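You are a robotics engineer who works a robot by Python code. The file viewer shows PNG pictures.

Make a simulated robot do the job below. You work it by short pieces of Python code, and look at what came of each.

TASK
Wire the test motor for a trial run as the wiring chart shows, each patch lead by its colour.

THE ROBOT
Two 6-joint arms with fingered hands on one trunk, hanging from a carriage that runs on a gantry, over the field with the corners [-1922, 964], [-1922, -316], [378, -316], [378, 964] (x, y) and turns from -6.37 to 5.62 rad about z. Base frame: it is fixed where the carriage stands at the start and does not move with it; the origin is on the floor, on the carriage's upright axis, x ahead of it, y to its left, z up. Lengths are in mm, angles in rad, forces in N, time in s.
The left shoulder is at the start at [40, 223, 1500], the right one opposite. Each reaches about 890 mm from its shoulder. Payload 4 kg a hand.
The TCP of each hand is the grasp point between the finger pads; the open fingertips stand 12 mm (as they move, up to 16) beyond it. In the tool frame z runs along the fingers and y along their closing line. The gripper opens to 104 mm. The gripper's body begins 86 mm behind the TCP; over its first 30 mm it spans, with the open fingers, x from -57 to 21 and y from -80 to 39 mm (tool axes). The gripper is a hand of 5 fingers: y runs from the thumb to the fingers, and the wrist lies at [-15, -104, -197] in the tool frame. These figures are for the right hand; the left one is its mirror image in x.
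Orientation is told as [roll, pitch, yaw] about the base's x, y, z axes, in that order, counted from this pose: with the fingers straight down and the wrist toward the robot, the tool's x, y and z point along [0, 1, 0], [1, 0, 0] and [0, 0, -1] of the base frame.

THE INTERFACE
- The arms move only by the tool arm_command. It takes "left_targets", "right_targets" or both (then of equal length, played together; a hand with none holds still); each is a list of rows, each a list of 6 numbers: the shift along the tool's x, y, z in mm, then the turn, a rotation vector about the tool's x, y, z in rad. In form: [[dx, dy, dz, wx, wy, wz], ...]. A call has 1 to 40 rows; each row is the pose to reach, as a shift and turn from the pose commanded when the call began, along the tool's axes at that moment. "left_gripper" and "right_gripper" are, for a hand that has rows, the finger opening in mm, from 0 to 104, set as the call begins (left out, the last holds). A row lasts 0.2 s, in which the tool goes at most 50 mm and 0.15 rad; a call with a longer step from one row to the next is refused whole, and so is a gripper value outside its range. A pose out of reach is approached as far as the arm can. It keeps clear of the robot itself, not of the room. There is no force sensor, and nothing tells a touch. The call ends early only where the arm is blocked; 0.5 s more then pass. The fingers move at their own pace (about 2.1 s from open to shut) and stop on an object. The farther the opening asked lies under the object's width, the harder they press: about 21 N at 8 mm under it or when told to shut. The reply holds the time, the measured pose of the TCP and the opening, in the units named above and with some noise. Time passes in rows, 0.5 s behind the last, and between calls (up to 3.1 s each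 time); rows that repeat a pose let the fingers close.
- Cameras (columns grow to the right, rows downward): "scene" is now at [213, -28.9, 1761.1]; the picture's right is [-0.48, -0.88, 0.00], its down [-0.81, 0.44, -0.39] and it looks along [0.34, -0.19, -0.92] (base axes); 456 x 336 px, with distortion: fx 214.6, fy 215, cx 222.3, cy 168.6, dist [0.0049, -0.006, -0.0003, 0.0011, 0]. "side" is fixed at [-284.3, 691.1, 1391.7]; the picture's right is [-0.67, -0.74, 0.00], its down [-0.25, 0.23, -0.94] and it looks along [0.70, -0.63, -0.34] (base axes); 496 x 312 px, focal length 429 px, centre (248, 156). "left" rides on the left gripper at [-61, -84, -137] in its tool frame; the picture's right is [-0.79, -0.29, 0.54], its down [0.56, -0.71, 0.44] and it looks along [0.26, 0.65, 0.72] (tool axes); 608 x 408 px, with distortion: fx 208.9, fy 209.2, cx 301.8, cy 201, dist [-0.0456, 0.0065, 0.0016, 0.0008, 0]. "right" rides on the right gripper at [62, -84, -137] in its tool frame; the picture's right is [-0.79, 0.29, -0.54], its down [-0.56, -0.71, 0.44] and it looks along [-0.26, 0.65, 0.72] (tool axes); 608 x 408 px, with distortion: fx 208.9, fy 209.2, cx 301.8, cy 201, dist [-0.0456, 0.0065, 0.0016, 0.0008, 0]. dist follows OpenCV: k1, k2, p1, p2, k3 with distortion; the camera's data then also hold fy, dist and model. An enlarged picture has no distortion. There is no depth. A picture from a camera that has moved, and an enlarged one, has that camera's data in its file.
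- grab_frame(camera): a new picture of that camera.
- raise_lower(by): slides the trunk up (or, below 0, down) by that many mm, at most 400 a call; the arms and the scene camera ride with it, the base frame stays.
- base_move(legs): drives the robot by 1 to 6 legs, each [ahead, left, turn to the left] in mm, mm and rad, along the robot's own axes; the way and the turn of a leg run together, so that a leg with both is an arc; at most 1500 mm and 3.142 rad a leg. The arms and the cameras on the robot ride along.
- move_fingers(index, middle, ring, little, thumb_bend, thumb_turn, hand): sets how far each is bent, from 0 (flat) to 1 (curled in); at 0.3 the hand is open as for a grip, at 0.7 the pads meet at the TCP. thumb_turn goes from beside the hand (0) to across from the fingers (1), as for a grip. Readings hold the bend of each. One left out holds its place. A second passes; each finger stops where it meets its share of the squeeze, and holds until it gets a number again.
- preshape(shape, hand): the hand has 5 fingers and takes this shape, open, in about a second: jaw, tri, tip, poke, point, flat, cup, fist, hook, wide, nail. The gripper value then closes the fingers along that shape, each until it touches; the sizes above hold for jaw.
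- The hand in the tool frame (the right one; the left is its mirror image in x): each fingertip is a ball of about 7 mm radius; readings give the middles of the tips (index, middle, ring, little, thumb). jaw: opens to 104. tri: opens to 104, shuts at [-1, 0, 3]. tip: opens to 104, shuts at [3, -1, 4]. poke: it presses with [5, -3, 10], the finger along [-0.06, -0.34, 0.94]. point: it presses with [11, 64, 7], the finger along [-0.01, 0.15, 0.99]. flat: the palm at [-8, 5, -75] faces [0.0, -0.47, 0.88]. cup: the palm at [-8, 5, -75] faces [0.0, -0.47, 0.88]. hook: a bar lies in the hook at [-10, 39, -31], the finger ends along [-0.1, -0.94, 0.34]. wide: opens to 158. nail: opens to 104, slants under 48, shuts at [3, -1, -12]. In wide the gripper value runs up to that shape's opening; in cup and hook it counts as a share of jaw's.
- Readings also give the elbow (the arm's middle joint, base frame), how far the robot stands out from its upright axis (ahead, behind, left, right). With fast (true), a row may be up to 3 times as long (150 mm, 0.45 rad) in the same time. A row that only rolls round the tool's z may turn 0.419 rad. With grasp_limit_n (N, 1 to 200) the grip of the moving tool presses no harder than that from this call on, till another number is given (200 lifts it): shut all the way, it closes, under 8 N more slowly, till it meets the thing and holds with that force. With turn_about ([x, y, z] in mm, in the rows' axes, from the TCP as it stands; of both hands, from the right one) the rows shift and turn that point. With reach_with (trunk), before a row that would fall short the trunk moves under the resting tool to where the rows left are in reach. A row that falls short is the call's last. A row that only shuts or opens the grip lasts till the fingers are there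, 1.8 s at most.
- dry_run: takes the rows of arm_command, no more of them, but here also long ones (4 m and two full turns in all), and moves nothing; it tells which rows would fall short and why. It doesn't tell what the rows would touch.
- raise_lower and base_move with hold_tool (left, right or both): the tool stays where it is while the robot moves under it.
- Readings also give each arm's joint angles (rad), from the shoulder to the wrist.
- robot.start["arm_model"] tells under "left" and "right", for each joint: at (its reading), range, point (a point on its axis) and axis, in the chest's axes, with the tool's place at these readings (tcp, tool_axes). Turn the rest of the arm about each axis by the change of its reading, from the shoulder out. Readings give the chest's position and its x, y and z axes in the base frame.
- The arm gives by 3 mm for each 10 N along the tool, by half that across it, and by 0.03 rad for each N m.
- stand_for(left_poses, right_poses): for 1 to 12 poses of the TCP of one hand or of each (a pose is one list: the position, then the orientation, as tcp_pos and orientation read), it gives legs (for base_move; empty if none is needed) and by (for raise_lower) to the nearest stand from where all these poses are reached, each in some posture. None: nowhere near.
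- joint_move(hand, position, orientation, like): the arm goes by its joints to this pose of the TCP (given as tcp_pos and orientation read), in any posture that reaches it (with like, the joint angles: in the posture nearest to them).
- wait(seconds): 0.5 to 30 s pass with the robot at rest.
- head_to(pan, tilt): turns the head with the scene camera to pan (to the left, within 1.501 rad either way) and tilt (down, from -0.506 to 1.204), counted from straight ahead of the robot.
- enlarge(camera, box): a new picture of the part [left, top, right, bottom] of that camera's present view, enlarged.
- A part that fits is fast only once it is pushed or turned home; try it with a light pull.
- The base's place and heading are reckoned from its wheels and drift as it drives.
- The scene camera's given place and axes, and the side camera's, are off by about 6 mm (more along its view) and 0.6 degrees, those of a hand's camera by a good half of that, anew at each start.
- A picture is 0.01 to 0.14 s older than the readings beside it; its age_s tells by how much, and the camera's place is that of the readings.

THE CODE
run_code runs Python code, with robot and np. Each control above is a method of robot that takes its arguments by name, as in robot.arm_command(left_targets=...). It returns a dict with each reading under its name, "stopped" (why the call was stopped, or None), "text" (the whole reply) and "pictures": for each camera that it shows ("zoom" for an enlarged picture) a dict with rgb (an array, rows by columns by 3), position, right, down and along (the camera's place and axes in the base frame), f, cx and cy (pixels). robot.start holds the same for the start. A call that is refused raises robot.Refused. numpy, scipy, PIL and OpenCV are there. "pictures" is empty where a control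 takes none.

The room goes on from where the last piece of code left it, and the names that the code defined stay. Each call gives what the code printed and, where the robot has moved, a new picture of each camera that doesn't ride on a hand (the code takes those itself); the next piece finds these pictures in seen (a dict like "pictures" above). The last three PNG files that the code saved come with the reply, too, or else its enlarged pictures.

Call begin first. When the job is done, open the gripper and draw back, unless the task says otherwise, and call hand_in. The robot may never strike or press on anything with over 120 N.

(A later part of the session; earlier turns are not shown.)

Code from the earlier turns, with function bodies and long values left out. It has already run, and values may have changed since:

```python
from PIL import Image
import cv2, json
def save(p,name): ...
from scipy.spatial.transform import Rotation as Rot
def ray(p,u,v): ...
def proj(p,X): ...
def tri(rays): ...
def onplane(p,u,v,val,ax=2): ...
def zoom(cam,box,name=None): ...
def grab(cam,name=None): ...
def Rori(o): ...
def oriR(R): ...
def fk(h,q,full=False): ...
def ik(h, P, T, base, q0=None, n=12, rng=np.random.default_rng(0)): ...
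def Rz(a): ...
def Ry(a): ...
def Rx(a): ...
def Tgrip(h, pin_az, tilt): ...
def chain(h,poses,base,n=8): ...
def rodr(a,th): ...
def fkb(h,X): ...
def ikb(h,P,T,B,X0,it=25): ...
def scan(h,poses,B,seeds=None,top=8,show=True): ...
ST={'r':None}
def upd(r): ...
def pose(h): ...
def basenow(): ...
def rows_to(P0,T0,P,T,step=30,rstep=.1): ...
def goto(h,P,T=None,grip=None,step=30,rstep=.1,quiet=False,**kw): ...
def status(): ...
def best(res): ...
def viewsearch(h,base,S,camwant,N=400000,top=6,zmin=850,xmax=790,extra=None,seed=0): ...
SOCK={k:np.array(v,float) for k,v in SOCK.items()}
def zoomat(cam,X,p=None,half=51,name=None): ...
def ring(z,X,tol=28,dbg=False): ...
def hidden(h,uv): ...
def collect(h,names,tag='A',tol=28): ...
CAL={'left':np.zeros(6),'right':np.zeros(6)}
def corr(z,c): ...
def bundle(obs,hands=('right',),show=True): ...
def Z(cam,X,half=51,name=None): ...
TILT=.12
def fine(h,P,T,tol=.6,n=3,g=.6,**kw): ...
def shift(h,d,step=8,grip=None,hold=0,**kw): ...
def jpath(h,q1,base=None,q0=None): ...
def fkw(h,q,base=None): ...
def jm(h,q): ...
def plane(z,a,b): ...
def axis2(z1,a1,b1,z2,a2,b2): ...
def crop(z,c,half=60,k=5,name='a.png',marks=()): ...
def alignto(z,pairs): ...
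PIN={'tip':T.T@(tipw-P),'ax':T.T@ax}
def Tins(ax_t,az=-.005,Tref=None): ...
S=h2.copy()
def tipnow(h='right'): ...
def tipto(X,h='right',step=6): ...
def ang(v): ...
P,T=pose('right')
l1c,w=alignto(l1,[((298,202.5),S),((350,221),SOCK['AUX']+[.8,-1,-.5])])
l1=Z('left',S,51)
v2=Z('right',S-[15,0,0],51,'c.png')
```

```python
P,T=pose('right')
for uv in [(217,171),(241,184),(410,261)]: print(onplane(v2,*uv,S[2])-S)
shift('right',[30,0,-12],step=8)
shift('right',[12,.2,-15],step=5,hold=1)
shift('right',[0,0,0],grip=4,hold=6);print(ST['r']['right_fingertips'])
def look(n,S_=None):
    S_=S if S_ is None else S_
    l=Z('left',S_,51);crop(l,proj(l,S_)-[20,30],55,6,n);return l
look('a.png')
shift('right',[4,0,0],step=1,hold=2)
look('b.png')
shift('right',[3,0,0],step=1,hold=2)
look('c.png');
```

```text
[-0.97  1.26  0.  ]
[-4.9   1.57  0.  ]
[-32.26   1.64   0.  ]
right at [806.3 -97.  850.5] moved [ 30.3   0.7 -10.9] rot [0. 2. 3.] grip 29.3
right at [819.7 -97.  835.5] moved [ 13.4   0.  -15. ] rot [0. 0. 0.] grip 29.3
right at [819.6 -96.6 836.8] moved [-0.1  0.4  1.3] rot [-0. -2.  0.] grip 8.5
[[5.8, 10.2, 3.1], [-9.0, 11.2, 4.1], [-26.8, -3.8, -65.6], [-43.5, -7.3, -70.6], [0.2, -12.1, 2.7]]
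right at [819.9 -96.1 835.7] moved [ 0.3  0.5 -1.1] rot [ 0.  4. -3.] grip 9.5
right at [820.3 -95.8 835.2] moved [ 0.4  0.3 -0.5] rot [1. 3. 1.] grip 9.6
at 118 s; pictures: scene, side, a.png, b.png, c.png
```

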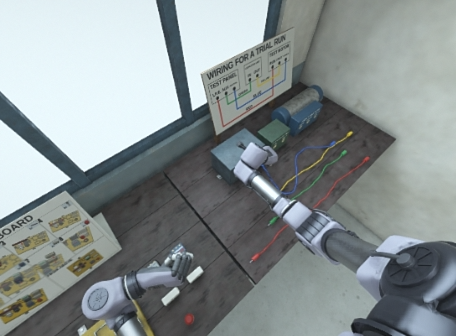

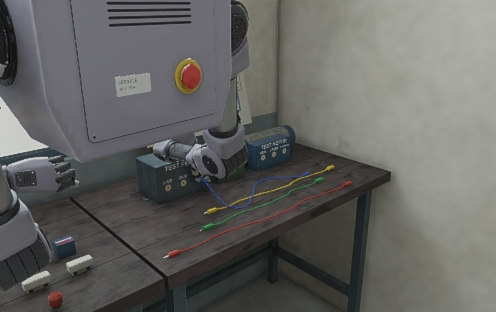

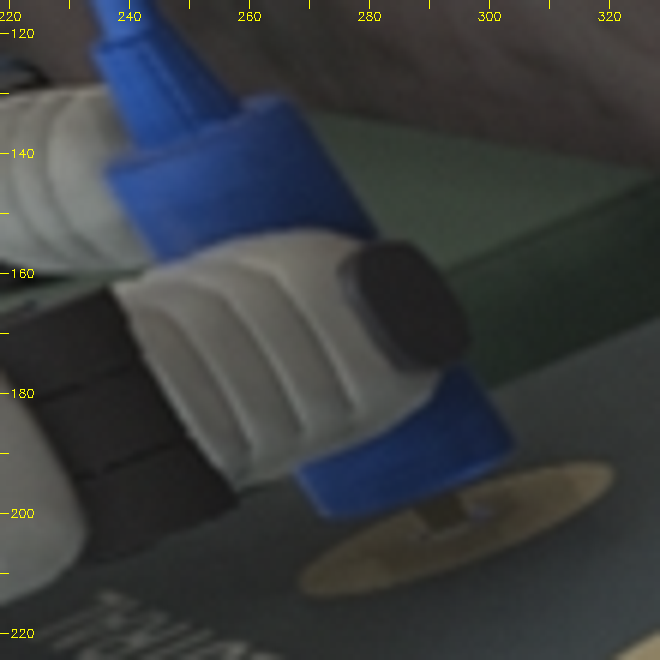

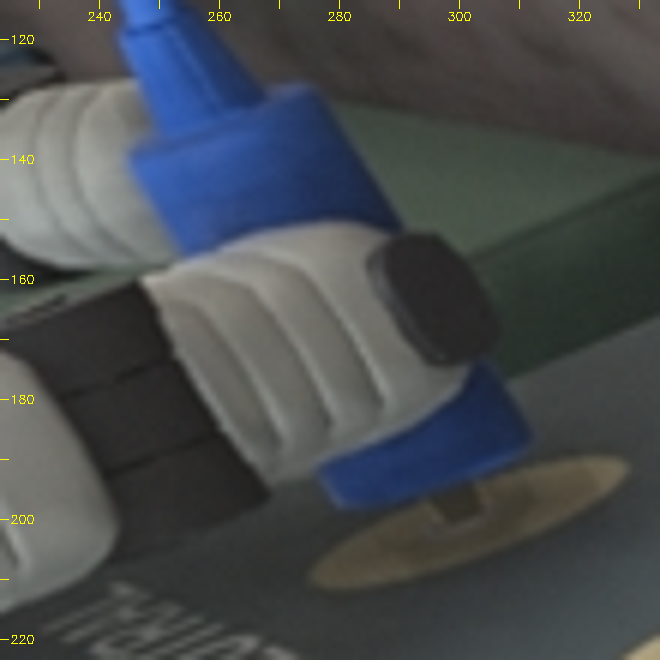

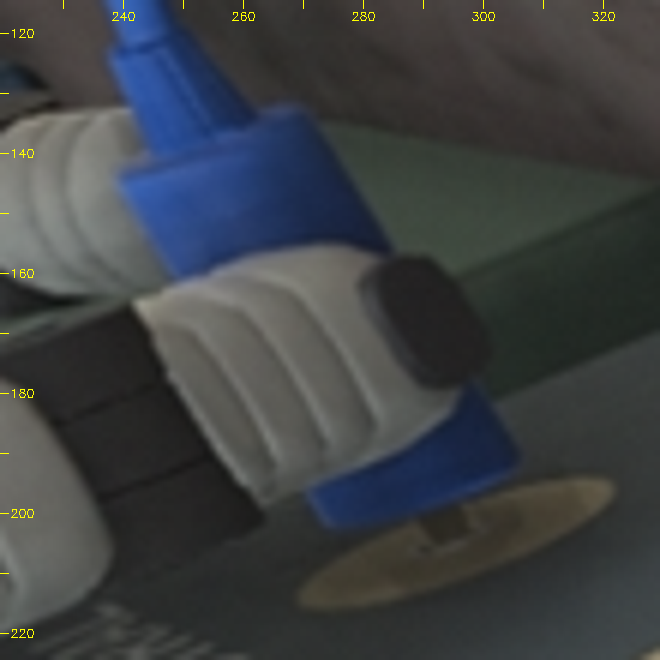

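```python
shift('right',[-7,0,0],step=2,hold=2);look('a.png')
shift('right',[-1.5,0,0],step=1,hold=3);look('b.png')
shift('right',[-1.0,0,0],step=1,hold=3);look('c.png');
```

```text
right at [818.4 -96.3 835.7] moved [-1.9 -0.5  0.5] rot [-2. -8.  2.] grip 9.6
right at [818.1 -96.1 836.2] moved [-0.3  0.2  0.5] rot [ 1. -1.  0.] grip 9.7
right at [819.  -96.  835.6] moved [ 0.9  0.1 -0.6] rot [0. 0. 0.] grip 9.2
at 121 s; pictures: scene, side, a.png, b.png, c.png
```

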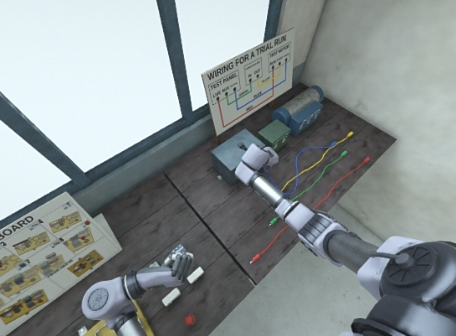

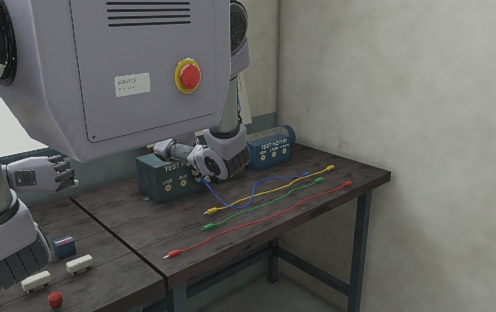

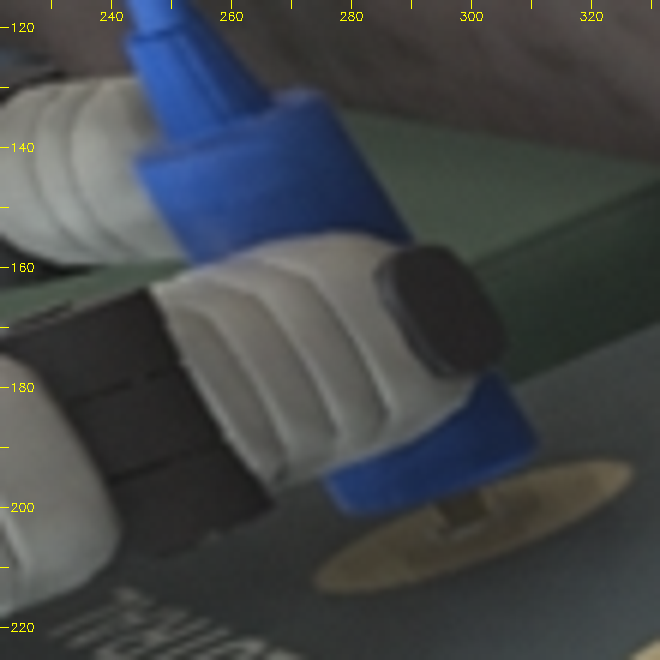

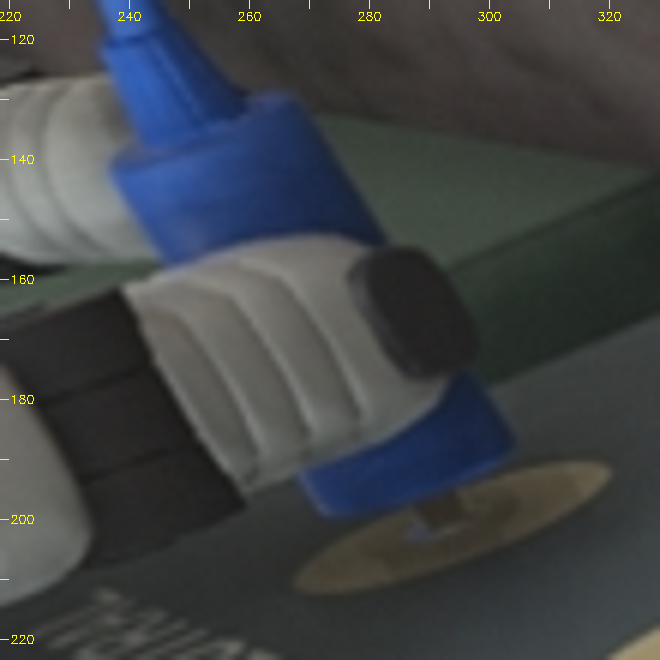

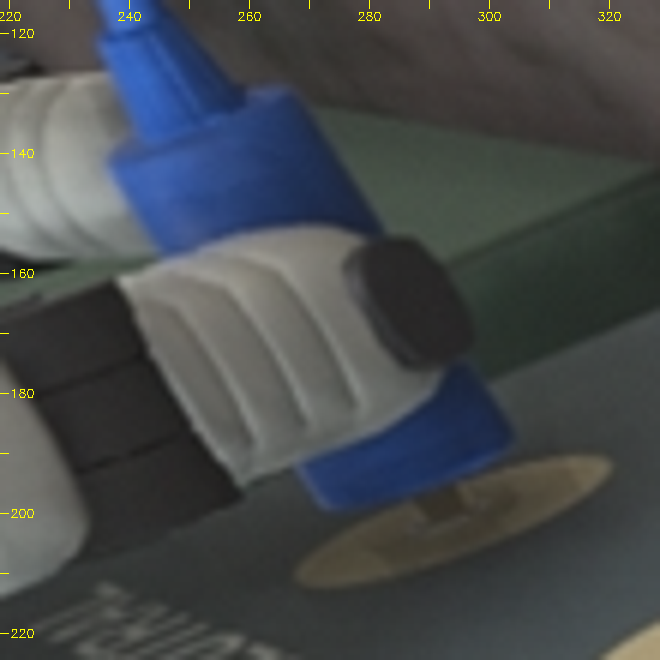

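```python
def path(h,ds,grip=None,**kw):
    P0,T0=pose(h);rows=[list(map(float,np.r_[T0.T@np.array(d,float),0,0,0])) for d in ds]
    a={h+'_targets':rows}
    if grip is not None:a[h+'_gripper']=grip
    r=upd(robot.arm_command(**a,**kw));P1,T1=pose(h)
    print(h,'at',P1,'moved',P1-P0,'rot',np.round(1000*Rot.from_matrix(T1@T0.T).as_rotvec()),'grip',r[h+'_grip_width']);return r
ds=[[2.5,0,0],[4.5,0,0],[6.5,0,0]]+[[7.5,1.2*np.cos(a),1.5*np.sin(a)] for a in np.linspace(0,4*np.pi,17)]+[[7.5,0,0]]*2
path('right',ds);look('a.png')
shift('right',[-5,0,0],step=2,hold=1);look('b.png');
```

```text
right at [819.8 -97.1 835.7] moved [ 0.8 -1.1  0.1] rot [ 0.  9. -0.] grip 10.4
right at [818.8 -95.7 835.6] moved [-1.   1.4 -0.1] rot [-1. -7.  1.] grip 9.6
at 127 s; pictures: scene, side, a.png, b.png
```

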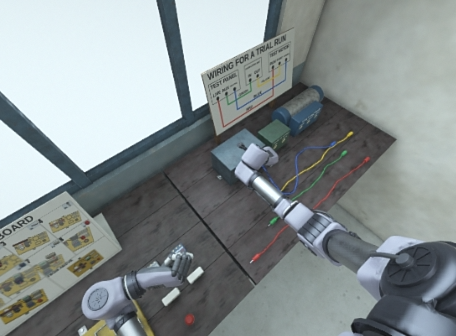

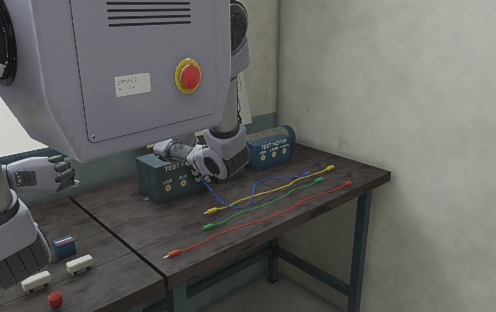

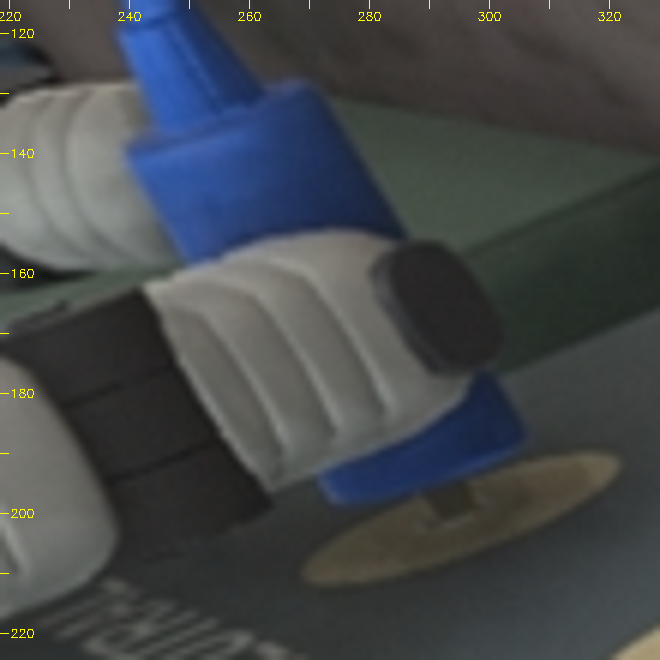

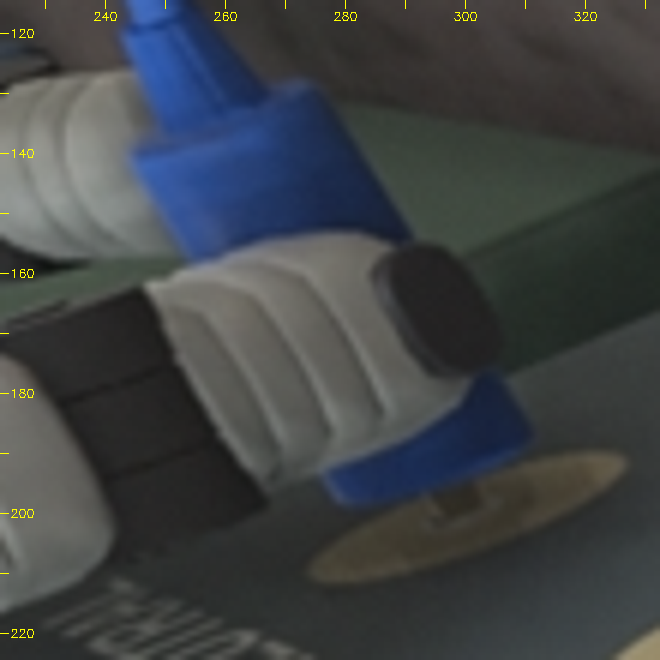

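```python
shift('right',[0,0,0],grip=30,hold=5)
shift('right',[-15,0,30],step=8)
goto('right',[740,-60,900],Tgrip('right',.3,TILT),step=20)
goto('right',[690,-40,900],Tgrip('right',1.2,TILT),step=20)
upd(robot.wait(seconds=.5))
p=corr(grab('right','a.png'),CAL['right'])
s1=zoom('side',[140,140,380,290],'b.png')
h1=zoom('scene',[220,110,380,270],'c.png')
```

```text
right at [819.8 -96.1 835.5] moved [ 1.  -0.4 -0.1] rot [ 0.  1. -2.] grip 31.6
right at [804.  -96.3 865.7] moved [-15.8  -0.2  30.2] rot [0. 0. 0.] grip 31.6
right at [741.1 -60.3 899.6] err [ 1.1 -0.3 -0.4] rot err [ 6. -1.  4.] grip 31.6 q [-0.15  0.51  0.    1.84 -0.13 -1.49  1.53]
right at [688.2 -41.2 901. ] err [-1.8 -1.2  1. ] rot err [-3.  3. -6.] grip 31.6 q [-0.77  1.11  0.    2.01  0.1  -0.69  1.45]
at 135 s; pictures: scene, side, a.png, b.png, c.png
```

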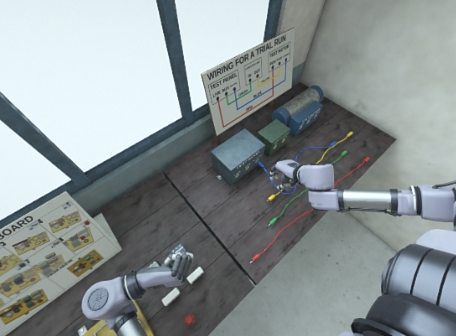

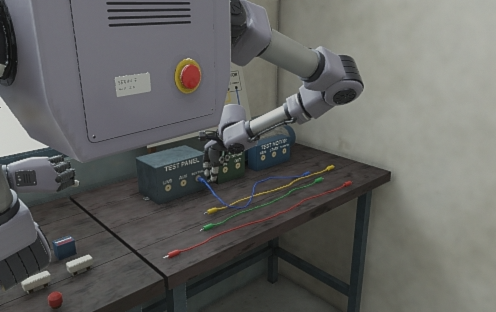

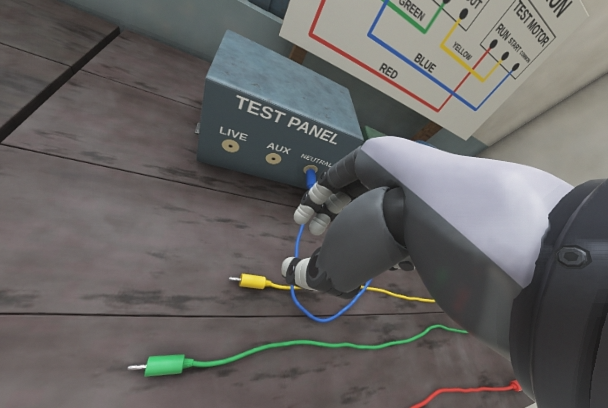

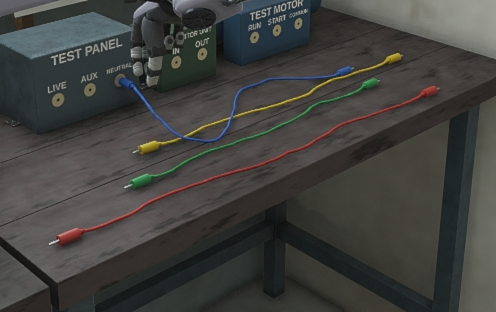

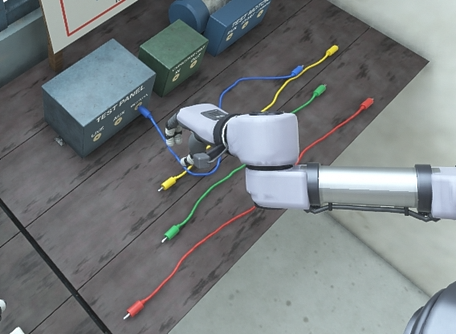

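```python
CMD={}
def sync(h,g=1.):
    P,T=pose(h)
    if h not in CMD or g>=1: CMD[h]=(P,T);return
    P0,T0=CMD[h];CMD[h]=(P0+g*(P-P0),Rot.from_rotvec(g*Rot.from_matrix(T@T0.T).as_rotvec()).as_matrix()@T0)
def mv(h,P=None,T=None,d=None,grip=None,step=20,rstep=.1,hold=1,g=.3,quiet=False,**kw):
    if h not in CMD: sync(h)
    P0,T0=CMD[h]
    P=P0+np.array(d if d is not None else [0,0,0],float) if P is None else np.array(P,float)
    T=T0 if T is None else T
    rows=rows_to(P0,T0,P,T,step,rstep);rows+=[rows[-1]]*hold
    assert len(rows)<=40
    a={h+'_targets':rows}
    if grip is not None:a[h+'_gripper']=grip
    r=upd(robot.arm_command(**a,**kw));CMD[h]=(P,T);P1,T1=pose(h);e=P1-P;w=Rot.from_matrix(T1@T.T).as_rotvec()
    short=np.linalg.norm(e)>12 or np.linalg.norm(w)>.04
    if not quiet or short: print(h,'at',P1,'err',e,'rot',np.round(w*1000),'grip',r[h+'_grip_width'],'q',np.array(r[h+'_joint angles']))
    if short or r['stopped']:
        sync(h);print(r['text'][:400]);raise RuntimeError('fell short')
    if g>0: sync(h,g)
    return r
def camC(h,z):
    # picture's camera moved from the noisy reading to the tracked pose
    P,T=pose(h);Pc,Tc=CMD[h];R=Tc@T.T;q=dict(z);q['position']=Pc+R@(z['position']-P)
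    for k in('right','down','along'):q[k]=R@z[k]
    return q
sync('right')
X=onplane(p,253,281,785.5);print(X,onplane(p,230,278,785.5),onplane(p,165,365,785.5),onplane(p,129,367,785.5))
Tg=Tgrip('right',np.pi/2,TILT)
mv('right',X+[0,0,60],Tg,grip=30)
mv('right',X+[0,0,25],Tg,step=10)
v1=camC('right',Z('right',X,60,'a.png'))
```

```text
[680.95 -31.84 785.5 ] [682.8   -5.04 785.5 ] [605.68  41.97 785.5 ] [606.04  68.71 785.5 ]
right at [681.4 -31.6 845. ] err [ 0.45  0.24 -0.5 ] rot [ 3. -2.  7.] grip 31.6 q [-0.62  0.92  0.    1.87  0.56 -0.51  0.55]
right at [679.7 -31.  809.9] err [-1.25  0.84 -0.6 ] rot [3. 0. 6.] grip 31.6 q [-0.53  0.79  0.    1.77  0.62 -0.53  0.35]
at 137 s; pictures: scene, side, a.png
```

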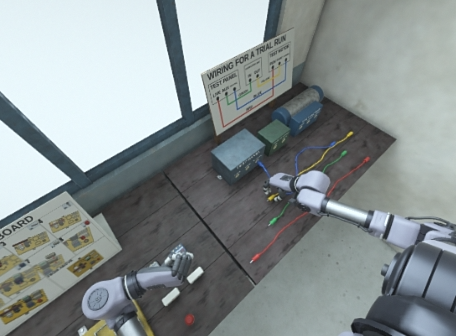

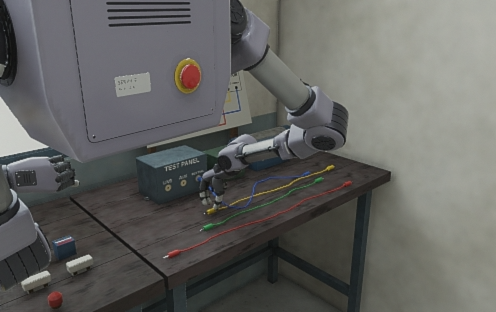

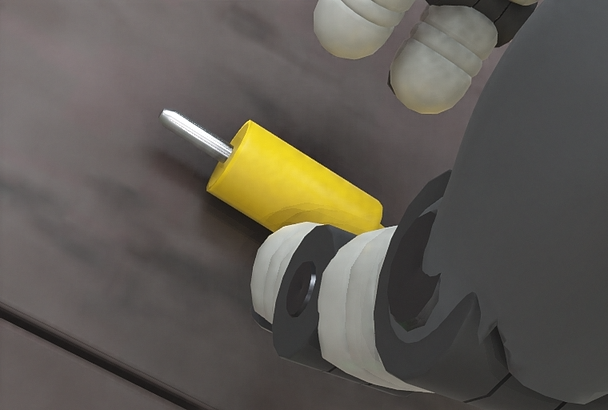

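```python
def plugpose(z,tipuv,fruv,zz=785.5):
    t_=onplane(z,*tipuv,zz);f_=onplane(z,*fruv,zz);a=(t_-f_);L=np.linalg.norm(a);a/=L
    print('tip',t_,'front',f_,'len',L,'az',np.arctan2(a[1],a[0]));return f_,np.arctan2(a[1],a[0])
def pick(h,f_,az,back=15.5,zt=791.2,tilt=TILT):
    Tg=Tgrip(h,az,tilt);Pg=f_-back*np.array([np.cos(az),np.sin(az),0]);Pg[2]=zt
    mv(h,Pg+[0,0,10],Tg,step=8);mv(h,Pg,step=4,g=0)
    P,T=pose(h);Z(h,P+T@[8 if h=='right' else -8,0,3],60,'a.png')
    mv(h,grip=4,hold=6,g=0);print(ST['r'][h+'_fingertips'])
    mv(h,d=[0,0,25],step=6)
    P,T=pose(h);return Z(h,P+T@[8 if h=='right' else -8,0,3],60,'b.png')
f_,az=plugpose(v1,(163,114.5),(228.5,156))
v2=pick('right',f_,az)
s1=Z('side',pose('right')[0],60,'c.png')
```

```text
tip [684.45  -3.32 785.5 ] front [683.32 -16.94 785.5 ] len 13.666641484223321 az 1.487545589921827
right at [682.4 -31.8 801.4] err [0.37 0.59 0.2 ] rot [-0. -6.  2.] grip 31.6 q [-0.51  0.72  0.    1.75  0.49 -0.55  0.46]
right at [683.3 -32.8 792.7] err [ 1.27 -0.41  1.5 ] rot [-1. -7.  1.] grip 29.7 q [-0.49  0.69  0.    1.72  0.5  -0.54  0.42]
right at [683.2 -32.9 792.5] err [ 1.17 -0.51  1.3 ] rot [-0. -5.  1.] grip 9.0 q [-0.49  0.69  0.    1.72  0.51 -0.54  0.41]
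[[6.7, 9.6, 3.4], [-9.9, 11.1, 3.1], [-26.8, -4.8, -65.5], [-42.2, -8.0, -70.0], [-0.4, -12.6, 2.5]]
right at [682.4 -32.6 814.9] err [ 0.37 -0.21 -1.3 ] rot [-1. -4.  2.] grip 8.6 q [-0.54  0.76  0.    1.79  0.47 -0.55  0.53]
at 143 s; pictures: scene, side, a.png, b.png, c.png
```

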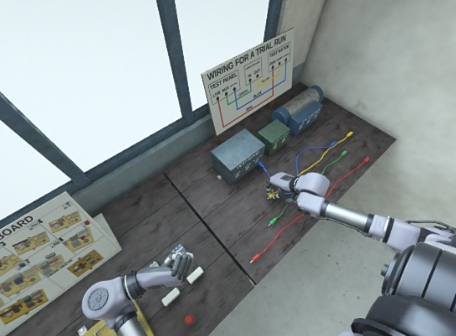

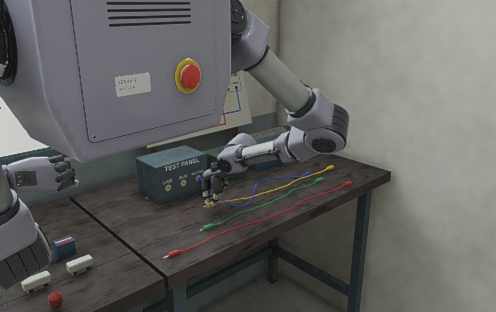

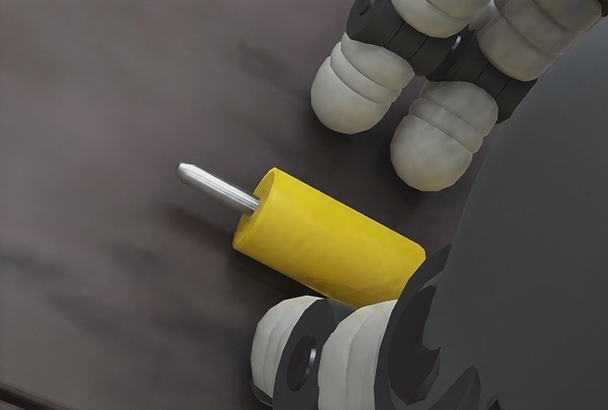

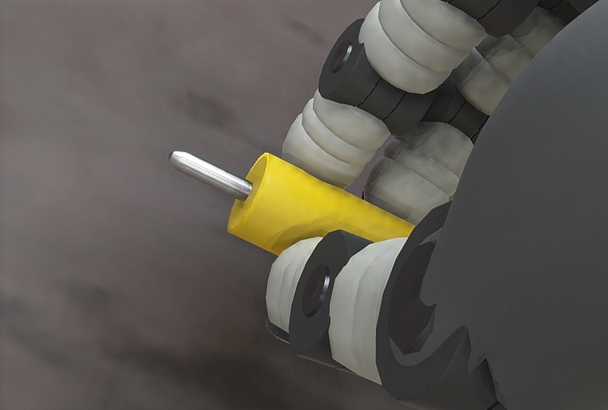

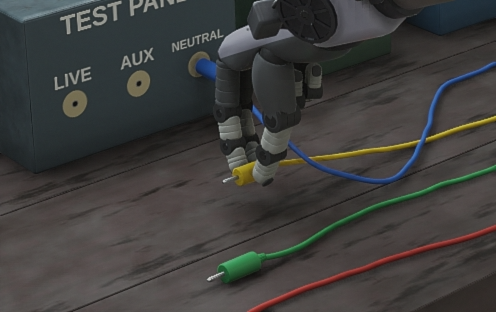

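```python
mv('right',[685,-20,900],Tgrip('right',1.1,TILT),step=12)
s1=zoom('side',[150,130,330,250],'a.png')
mv('right',[700,-90,930],Tgrip('right',.2,TILT),step=12,rstep=.08)
s1=zoom('side',[150,130,330,250],'b.png')
l=Z('left',[700,-100,830],90,'c.png')
```

```text
right at [687.1 -20.1 900.2] err [ 2.1 -0.1  0.2] rot [ 0.  0. -4.] grip 8.4 q [-0.66  0.91  0.    2.08  0.1  -0.88  1.33]
right at [700.4 -90.  930.3] err [0.4 0.  0.3] rot [ 6.  3. -1.] grip 8.4 q [-0.32  0.74  0.    2.    0.05 -1.59  1.78]
at 148 s; pictures: scene, side, a.png, b.png, c.png
```

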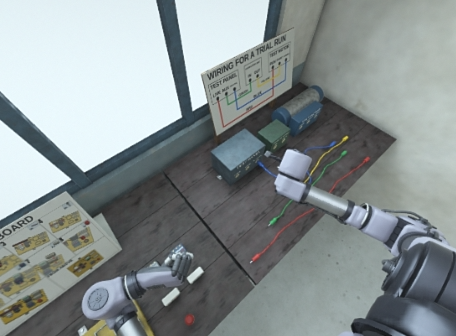

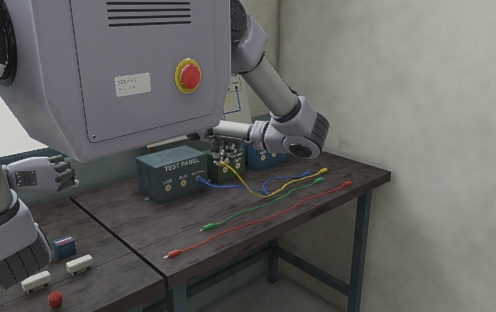

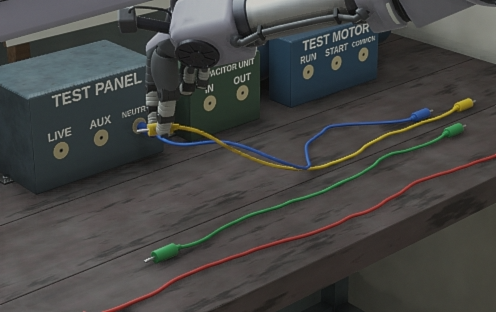

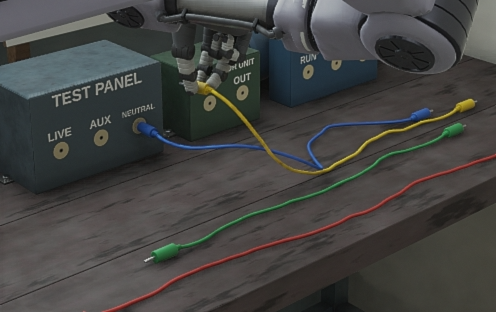

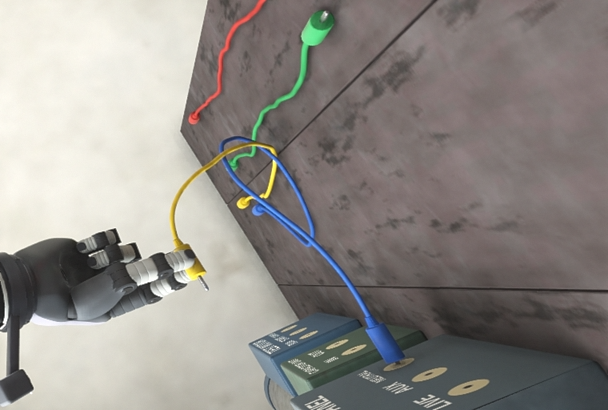

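```python
Ti=Tgrip('right',-.02,.15)
mv('right',[720,-200,900],Ti,step=12)
S=SOCK['OUT'].copy()
mv('right',S+[-71,0,6],Ti,step=10)
upd(robot.wait(seconds=.5))
def views(h='right',o='left',half=60):
    P,T=pose(h);sx=1 if h=='right' else -1;tw=P+T@np.array([28.5*sx,-.8,9])
    v=camC(h,Z(h,(tw+S)/2-[6,0,0],half));l=Z(o,(tw+S)/2-[10,0,0],51)
    rv=ring(v,S,40);rl=ring(l,S,60);print('own ring',rv,'\nother ring',rl,'pred',proj(l,S),'tip pred',proj(v,tw),proj(l,tw))
    save(v,'a.png');crop(l,proj(l,(tw+S)/2-[15,0,0]),70,5,'b.png');return v,l,rv,rl
v2,l1,rv,rl=views()
s1=zoom('side',[150,130,380,250],'c.png')
```

```text
right at [ 721.3 -200.   899.9] err [ 1.3  0.  -0.1] rot [ 0.  1. -0.] grip 8.4 q [-0.21  0.84  0.    1.63  0.16 -1.41  1.89]
right at [ 766.  -276.7  838.6] err [-0.15 -0.76  0.39] rot [0. 3. 2.] grip 8.6 q [ 0.17  0.69  0.    0.97  0.03 -1.06  1.62]
own ring (np.float64(4.256094590609626), array([141.68, 130.28]), array([ 837.15, -272.96,  835.24]), array([21.55, 22.66])) 
other ring (np.float64(13.520608959541443), array([330.97, 254.57]), array([ 837.15, -262.51,  833.73]), array([22.26, 25.42])) pred [327.42 251.44] tip pred [397.15 242.87] [282.38 186.49]
at 154 s; pictures: scene, side, a.png, b.png, c.png
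```

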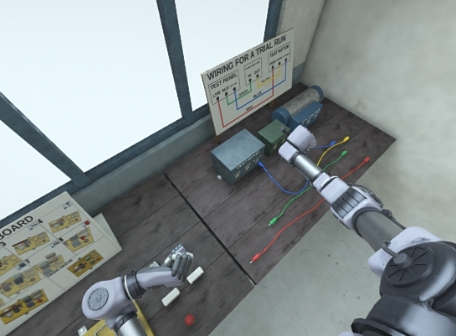

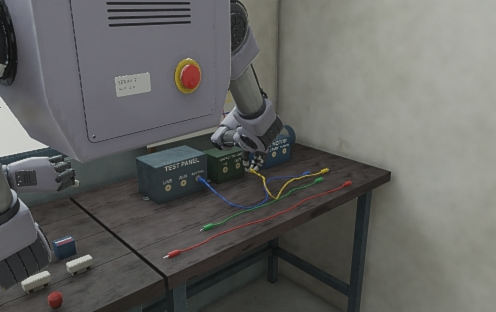

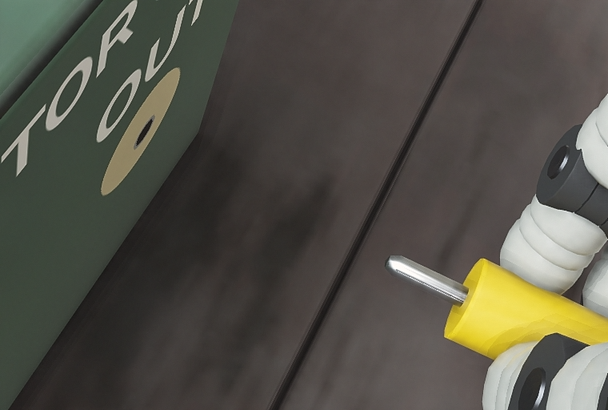

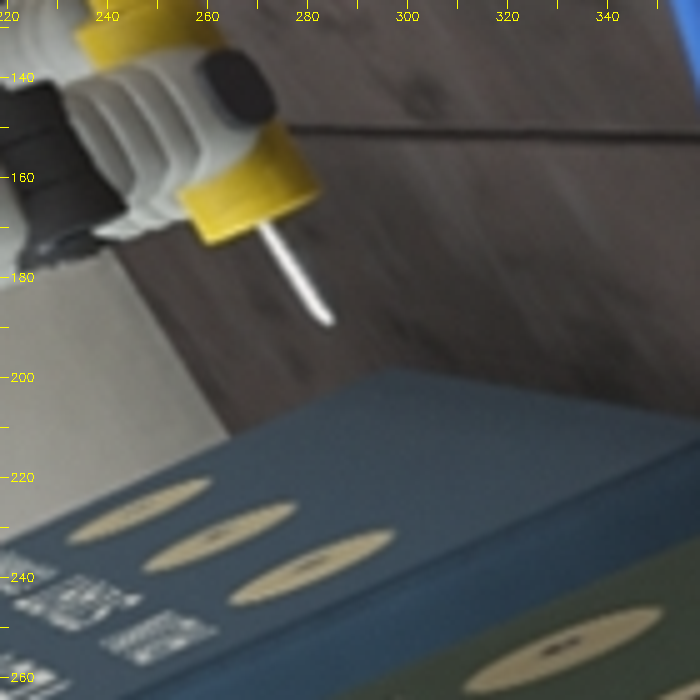

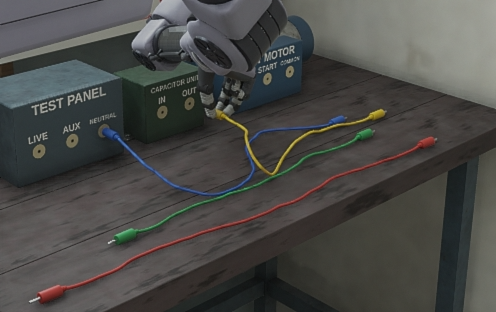

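```python
def rel(v,l,rv,rl,tv,fv,tl,fl,rl_=None,h='right'):
    l,_=alignto(l,[(rl[1],S)]);v,_=alignto(v,[(rv[1],S)])
    tw,e=tri([ray(l,*tl),ray(v,*tv)]);fw,e2=tri([ray(l,*fl),ray(v,*fv)])
    ax=axis2(l,tl,fl if rl_ is None else rl_,v,tv,fv)
    print('hole-tip',S-tw,e,'len',np.linalg.norm(tw-fw),e2,'axis',np.round(ax,3).tolist(),'tip in tool',CMD[h][1].T@(tw-CMD[h][0]))
    return S-tw,ax
crop(l1,(262,152),45,8,'a.png',[(285,189),(271.3,168)])
crop(v2,(450,290),75,5,'b.png',[(389,262),(465,297)])
d,ax=rel(v2,l1,rv,rl,(389,262),(465,297),(285,189),(271.3,168))
```

```text
align res [[-0.0, -0.0]]
align res [[0.0, -0.0]]
hole-tip [42.55 -2.65 -2.43] [0.0, 0.0] len 13.417981082783605 [0.1, 0.1] axis [0.999, 0.031, -0.008] tip in tool [27.57 -3.43  7.87]
at 154 s; pictures: a.png, b.png
```

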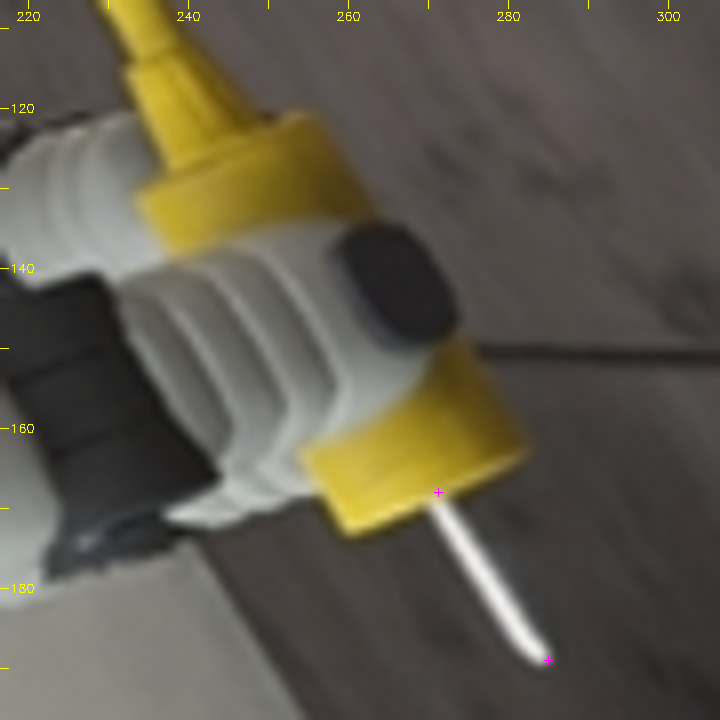

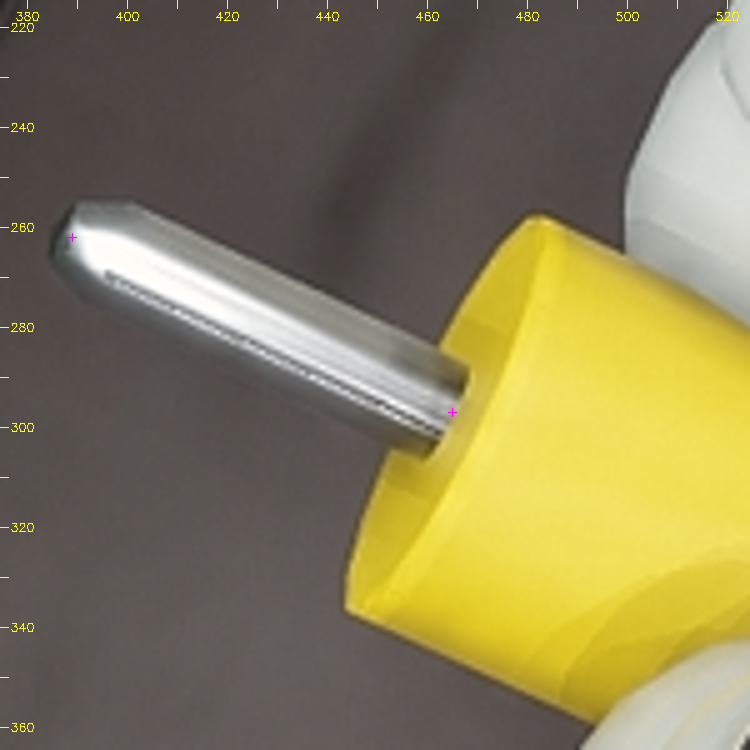

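```python
NAZ=-.005
def approach(h,d,ax,stop=3,pitchbias=0.0):
    P,T=CMD[h];tw=S-d;PIN['tip']=T.T@(tw-P)
    b=np.array([np.cos(NAZ),np.sin(NAZ),pitchbias]);b/=np.linalg.norm(b);w=np.cross(ax,b);T2=Rot.from_rotvec(w).as_matrix()@T
    n=np.array([np.cos(NAZ),np.sin(NAZ),0])
    mv(h,S-20*n-T2@PIN['tip'],T2,step=8,g=0,hold=0)
    mv(h,S-stop*n-T2@PIN['tip'],T2,step=5,g=0,hold=2)
def look(n,o='left',half=40,k=8,off=8):
    l=Z(o,S,51);c=ring(l,S,60)
    crop(l,proj(l,S-[off,0,0]),half,k,n);return l
approach('right',d,ax,pitchbias=-.01)
l=look('a.png');print('xdir',(proj(l,S)-proj(l,S-[10,0,0]))/10,'zdir',(proj(l,S+[0,0,10])-proj(l,S))/10)
s1=Z('side',S,41);crop(s1,proj(s1,S),60,5,'b.png')
```

```text
right at [ 787.5 -276.8  835.8] err [-1.08  0.89 -0.16] rot [ 1. -2.  4.] grip 8.6 q [ 0.32  0.64  0.    0.8  -0.04 -1.02  1.6 ]
right at [ 806.3 -276.6  835.9] err [ 0.72  1.17 -0.06] rot [ 1. -0.  4.] grip 8.6 q [ 0.42  0.62  0.    0.68 -0.09 -0.98  1.58]
xdir [1.01 1.6 ] zdir [-1.69  0.74]
at 156 s; pictures: scene, side, a.png, b.png
```

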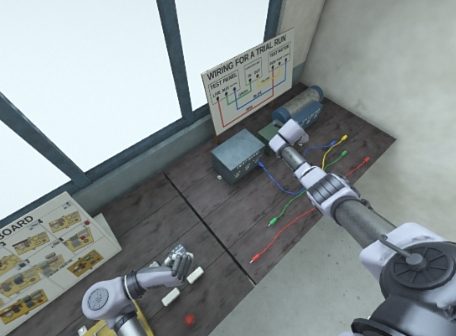

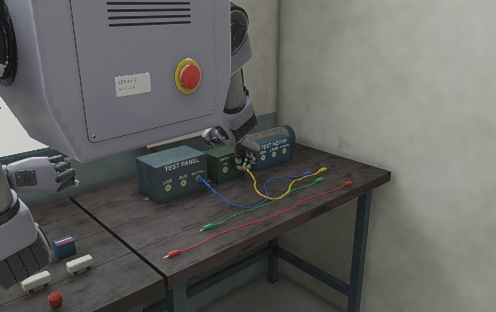

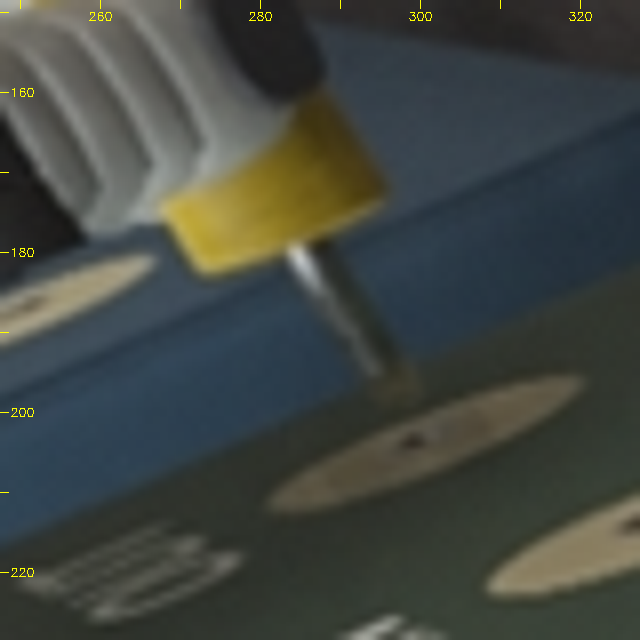

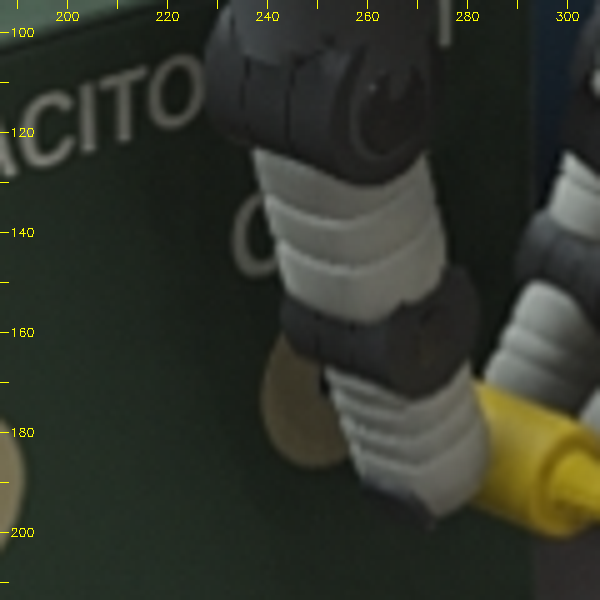

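```python
mv('right',d=[8,0,0],step=2,g=0,hold=2);look('a.png',off=14)
mv('right',d=[6,0,0.3],step=1.5,g=0,hold=2);look('b.png',off=14)
mv('right',d=[4,0,0.3],step=1.5,g=0,hold=2);look('c.png',off=14);
```

```text
right at [ 811.5 -277.1  836. ] err [-2.08  0.67  0.04] rot [ 1. -0.  4.] grip 8.5 q [ 0.48  0.6   0.    0.6  -0.12 -0.95  1.58]
right at [ 817.2 -277.5  835.8] err [-2.38  0.27 -0.46] rot [2. 4. 5.] grip 8.2 q [ 0.52  0.6   0.    0.54 -0.14 -0.92  1.57]
right at [ 818.1 -277.6  835.5] err [-5.48  0.17 -1.06] rot [2. 7. 4.] grip 8.2 q [ 0.55  0.59  0.    0.5  -0.15 -0.91  1.57]
at 160 s; pictures: scene, side, a.png, b.png, c.png
```

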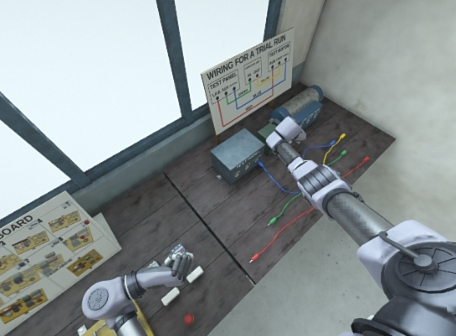

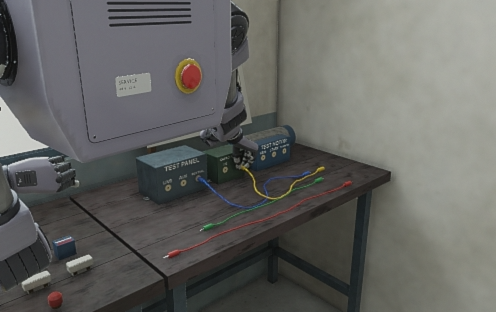

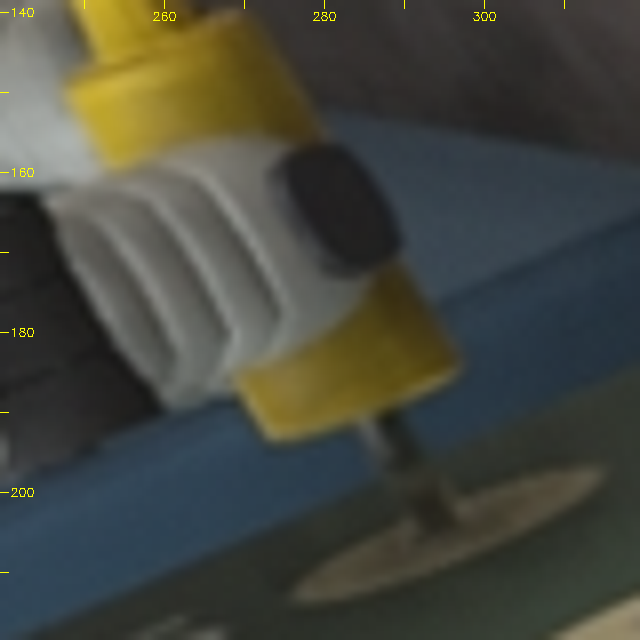

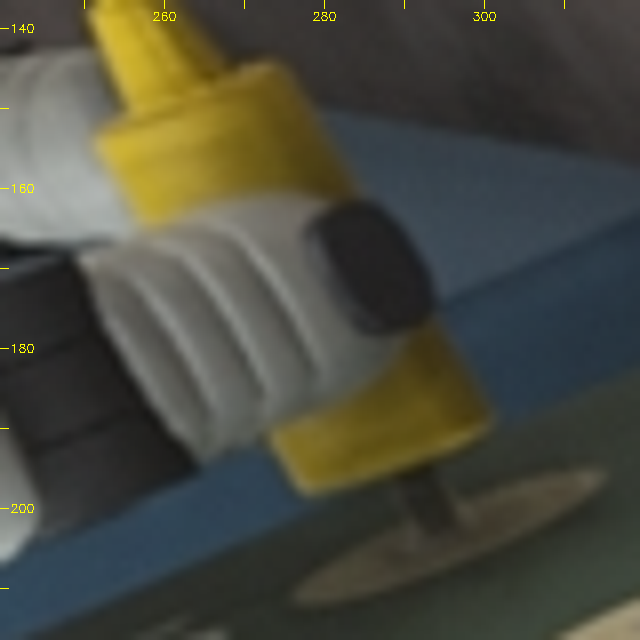

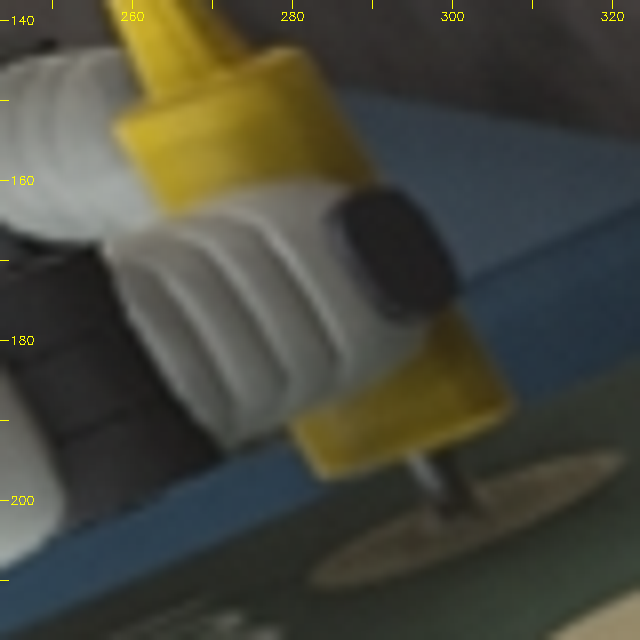

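```python
def cmask(im,col):
    im=np.asarray(im).astype(float);r,g,b=im[...,0],im[...,1],im[...,2];s=r+g+b+10
    return {'yellow':(np.minimum(r,g*1.15)-b)/s-.27,'blue':(b-np.maximum(r,g))/s-.13,'red':(r-np.maximum(g,b))/s-.2,'green':(g-np.maximum(r,b))/s-.13}[col]
def rect(l,S_,x0=-45,x1=10,zr=18,k=12):
    xs=np.arange(x0,x1,1/k);zs=np.arange(zr,-zr,-1/k);XX,ZZ=np.meshgrid(xs,zs)
    Q=np.stack([XX,0*XX,ZZ],-1)+S_-l['position'];w=Q@l['along']
    u=(Q@l['right'])/w*l['f']+l['cx'];v=(Q@l['down'])/w*l['f']+l['cy']
    return cv2.remap(np.asarray(l['rgb']).astype(np.uint8),u.astype(np.float32),v.astype(np.float32),cv2.INTER_CUBIC),xs,zs
def sideview(o='left',ref=None):
    # picture rectified onto the upright plane through the socket axis, aligned on a ring
    l=Z(o,S,51);Rf=S if ref is None else ref;c=ring(l,Rf,45)
    if c is not None:
        a=ray(l,*c[1])[1];b=(Rf-l['position']);b/=np.linalg.norm(b);R=Rot.from_rotvec(np.cross(a,b)).as_matrix()
        for k in('right','down','along'):l[k]=R@l[k]
    else: print('no ring')
    im,xs,zs=rect(l,S,k=8);im=np.clip(im.astype(float)*1.5,0,255).astype(np.uint8)
    for x in range(-40,10,2):
        X=int((x-xs[0])*8);cv2.line(im,(X,0),(X,14 if x%10==0 else 6),(255,255,255),1)
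        if x%10==0:cv2.putText(im,str(x),(X-10,26),0,.4,(255,255,255),1)
    for x in (0,-4): 
        X=int((x-xs[0])*8)
        for y in range(30,im.shape[0],8): im[y:y+2,X]=(255,0,255)
    im[im.shape[0]//2,::6]=(255,0,255)
    return im
def sheet(ims,name,cols=2):
    ims=list(ims)
    while len(ims)%cols: ims.append(np.zeros_like(ims[0]))
    Image.fromarray(np.vstack([np.hstack(ims[i:i+cols]) for i in range(0,len(ims),cols)])).save(name)
REF=SOCK['IN']
ims=[sideview(ref=REF)]
upd(robot.wait(seconds=3));ims.append(sideview(ref=REF))
mv('right',d=[1.5,0,0],step=1,g=0,hold=4);ims.append(sideview(ref=REF))
mv('right',d=[1.5,0,0],step=1,g=0,hold=4);ims.append(sideview(ref=REF))
sheet(ims,'a.png')
```

```text
right at [ 819.4 -278.   833.9] err [-5.68 -0.23 -2.66] rot [3. 8. 4.] grip 9.7 q [ 0.56  0.59  0.    0.47 -0.16 -0.9   1.57]
right at [ 820.8 -278.   835.2] err [-5.78 -0.23 -1.36] rot [3. 8. 2.] grip 8.2 q [ 0.57  0.59  0.    0.46 -0.17 -0.89  1.57]
at 166 s; pictures: scene, side, a.png
```

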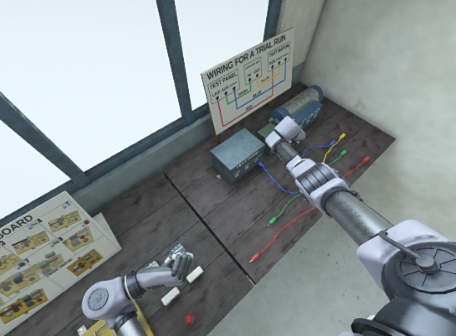

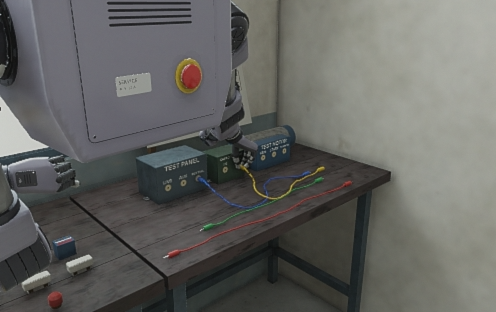

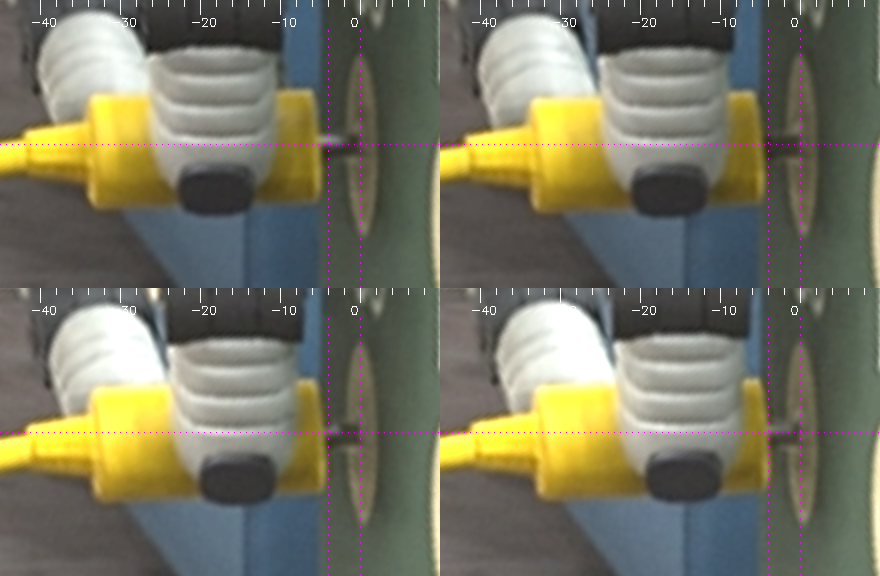

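```python
ims=[]
mv('right',d=[-4,0,1.3],step=2,g=0,hold=2);ims.append(sideview(ref=REF))
mv('right',d=[3,0,0],step=1,g=0,hold=4);ims.append(sideview(ref=REF))
mv('right',d=[-5,0,0],step=2,g=0,hold=1)
mv('right',grip=28,g=0,hold=5);ims.append(sideview(ref=REF))
mv('right',d=[-7,0,-1],step=3,g=0,hold=1);ims.append(sideview(ref=REF))
sheet(ims,'a.png')
v=camC('right',Z('right',S-[18,0,0],60,'b.png'))
```

```text
right at [ 819.3 -276.6  836.2] err [-3.28  1.17 -1.66] rot [-3.  3. -3.] grip 8.5 q [ 0.54  0.59  0.    0.51 -0.16 -0.92  1.58]
right at [ 820.9 -277.   837.3] err [-4.68  0.77 -0.56] rot [-2.  4. -4.] grip 8.5 q [ 0.56  0.59  0.    0.48 -0.17 -0.9   1.58]
right at [ 819.8 -276.2  835.6] err [-0.78  1.57 -2.26] rot [-5.  0. -2.] grip 8.7 q [ 0.53  0.59  0.    0.53 -0.15 -0.93  1.58]
right at [ 821.1 -276.5  836.7] err [ 0.52  1.27 -1.16] rot [-4. -2. -6.] grip 27.5 q [ 0.53  0.59  0.    0.52 -0.16 -0.92  1.58]
right at [ 813.9 -277.4  836.1] err [ 0.32  0.37 -0.76] rot [-5. -2. -6.] grip 27.5 q [ 0.48  0.6   0.    0.6  -0.13 -0.95  1.59]
at 174 s; pictures: scene, side, a.png, b.png
```

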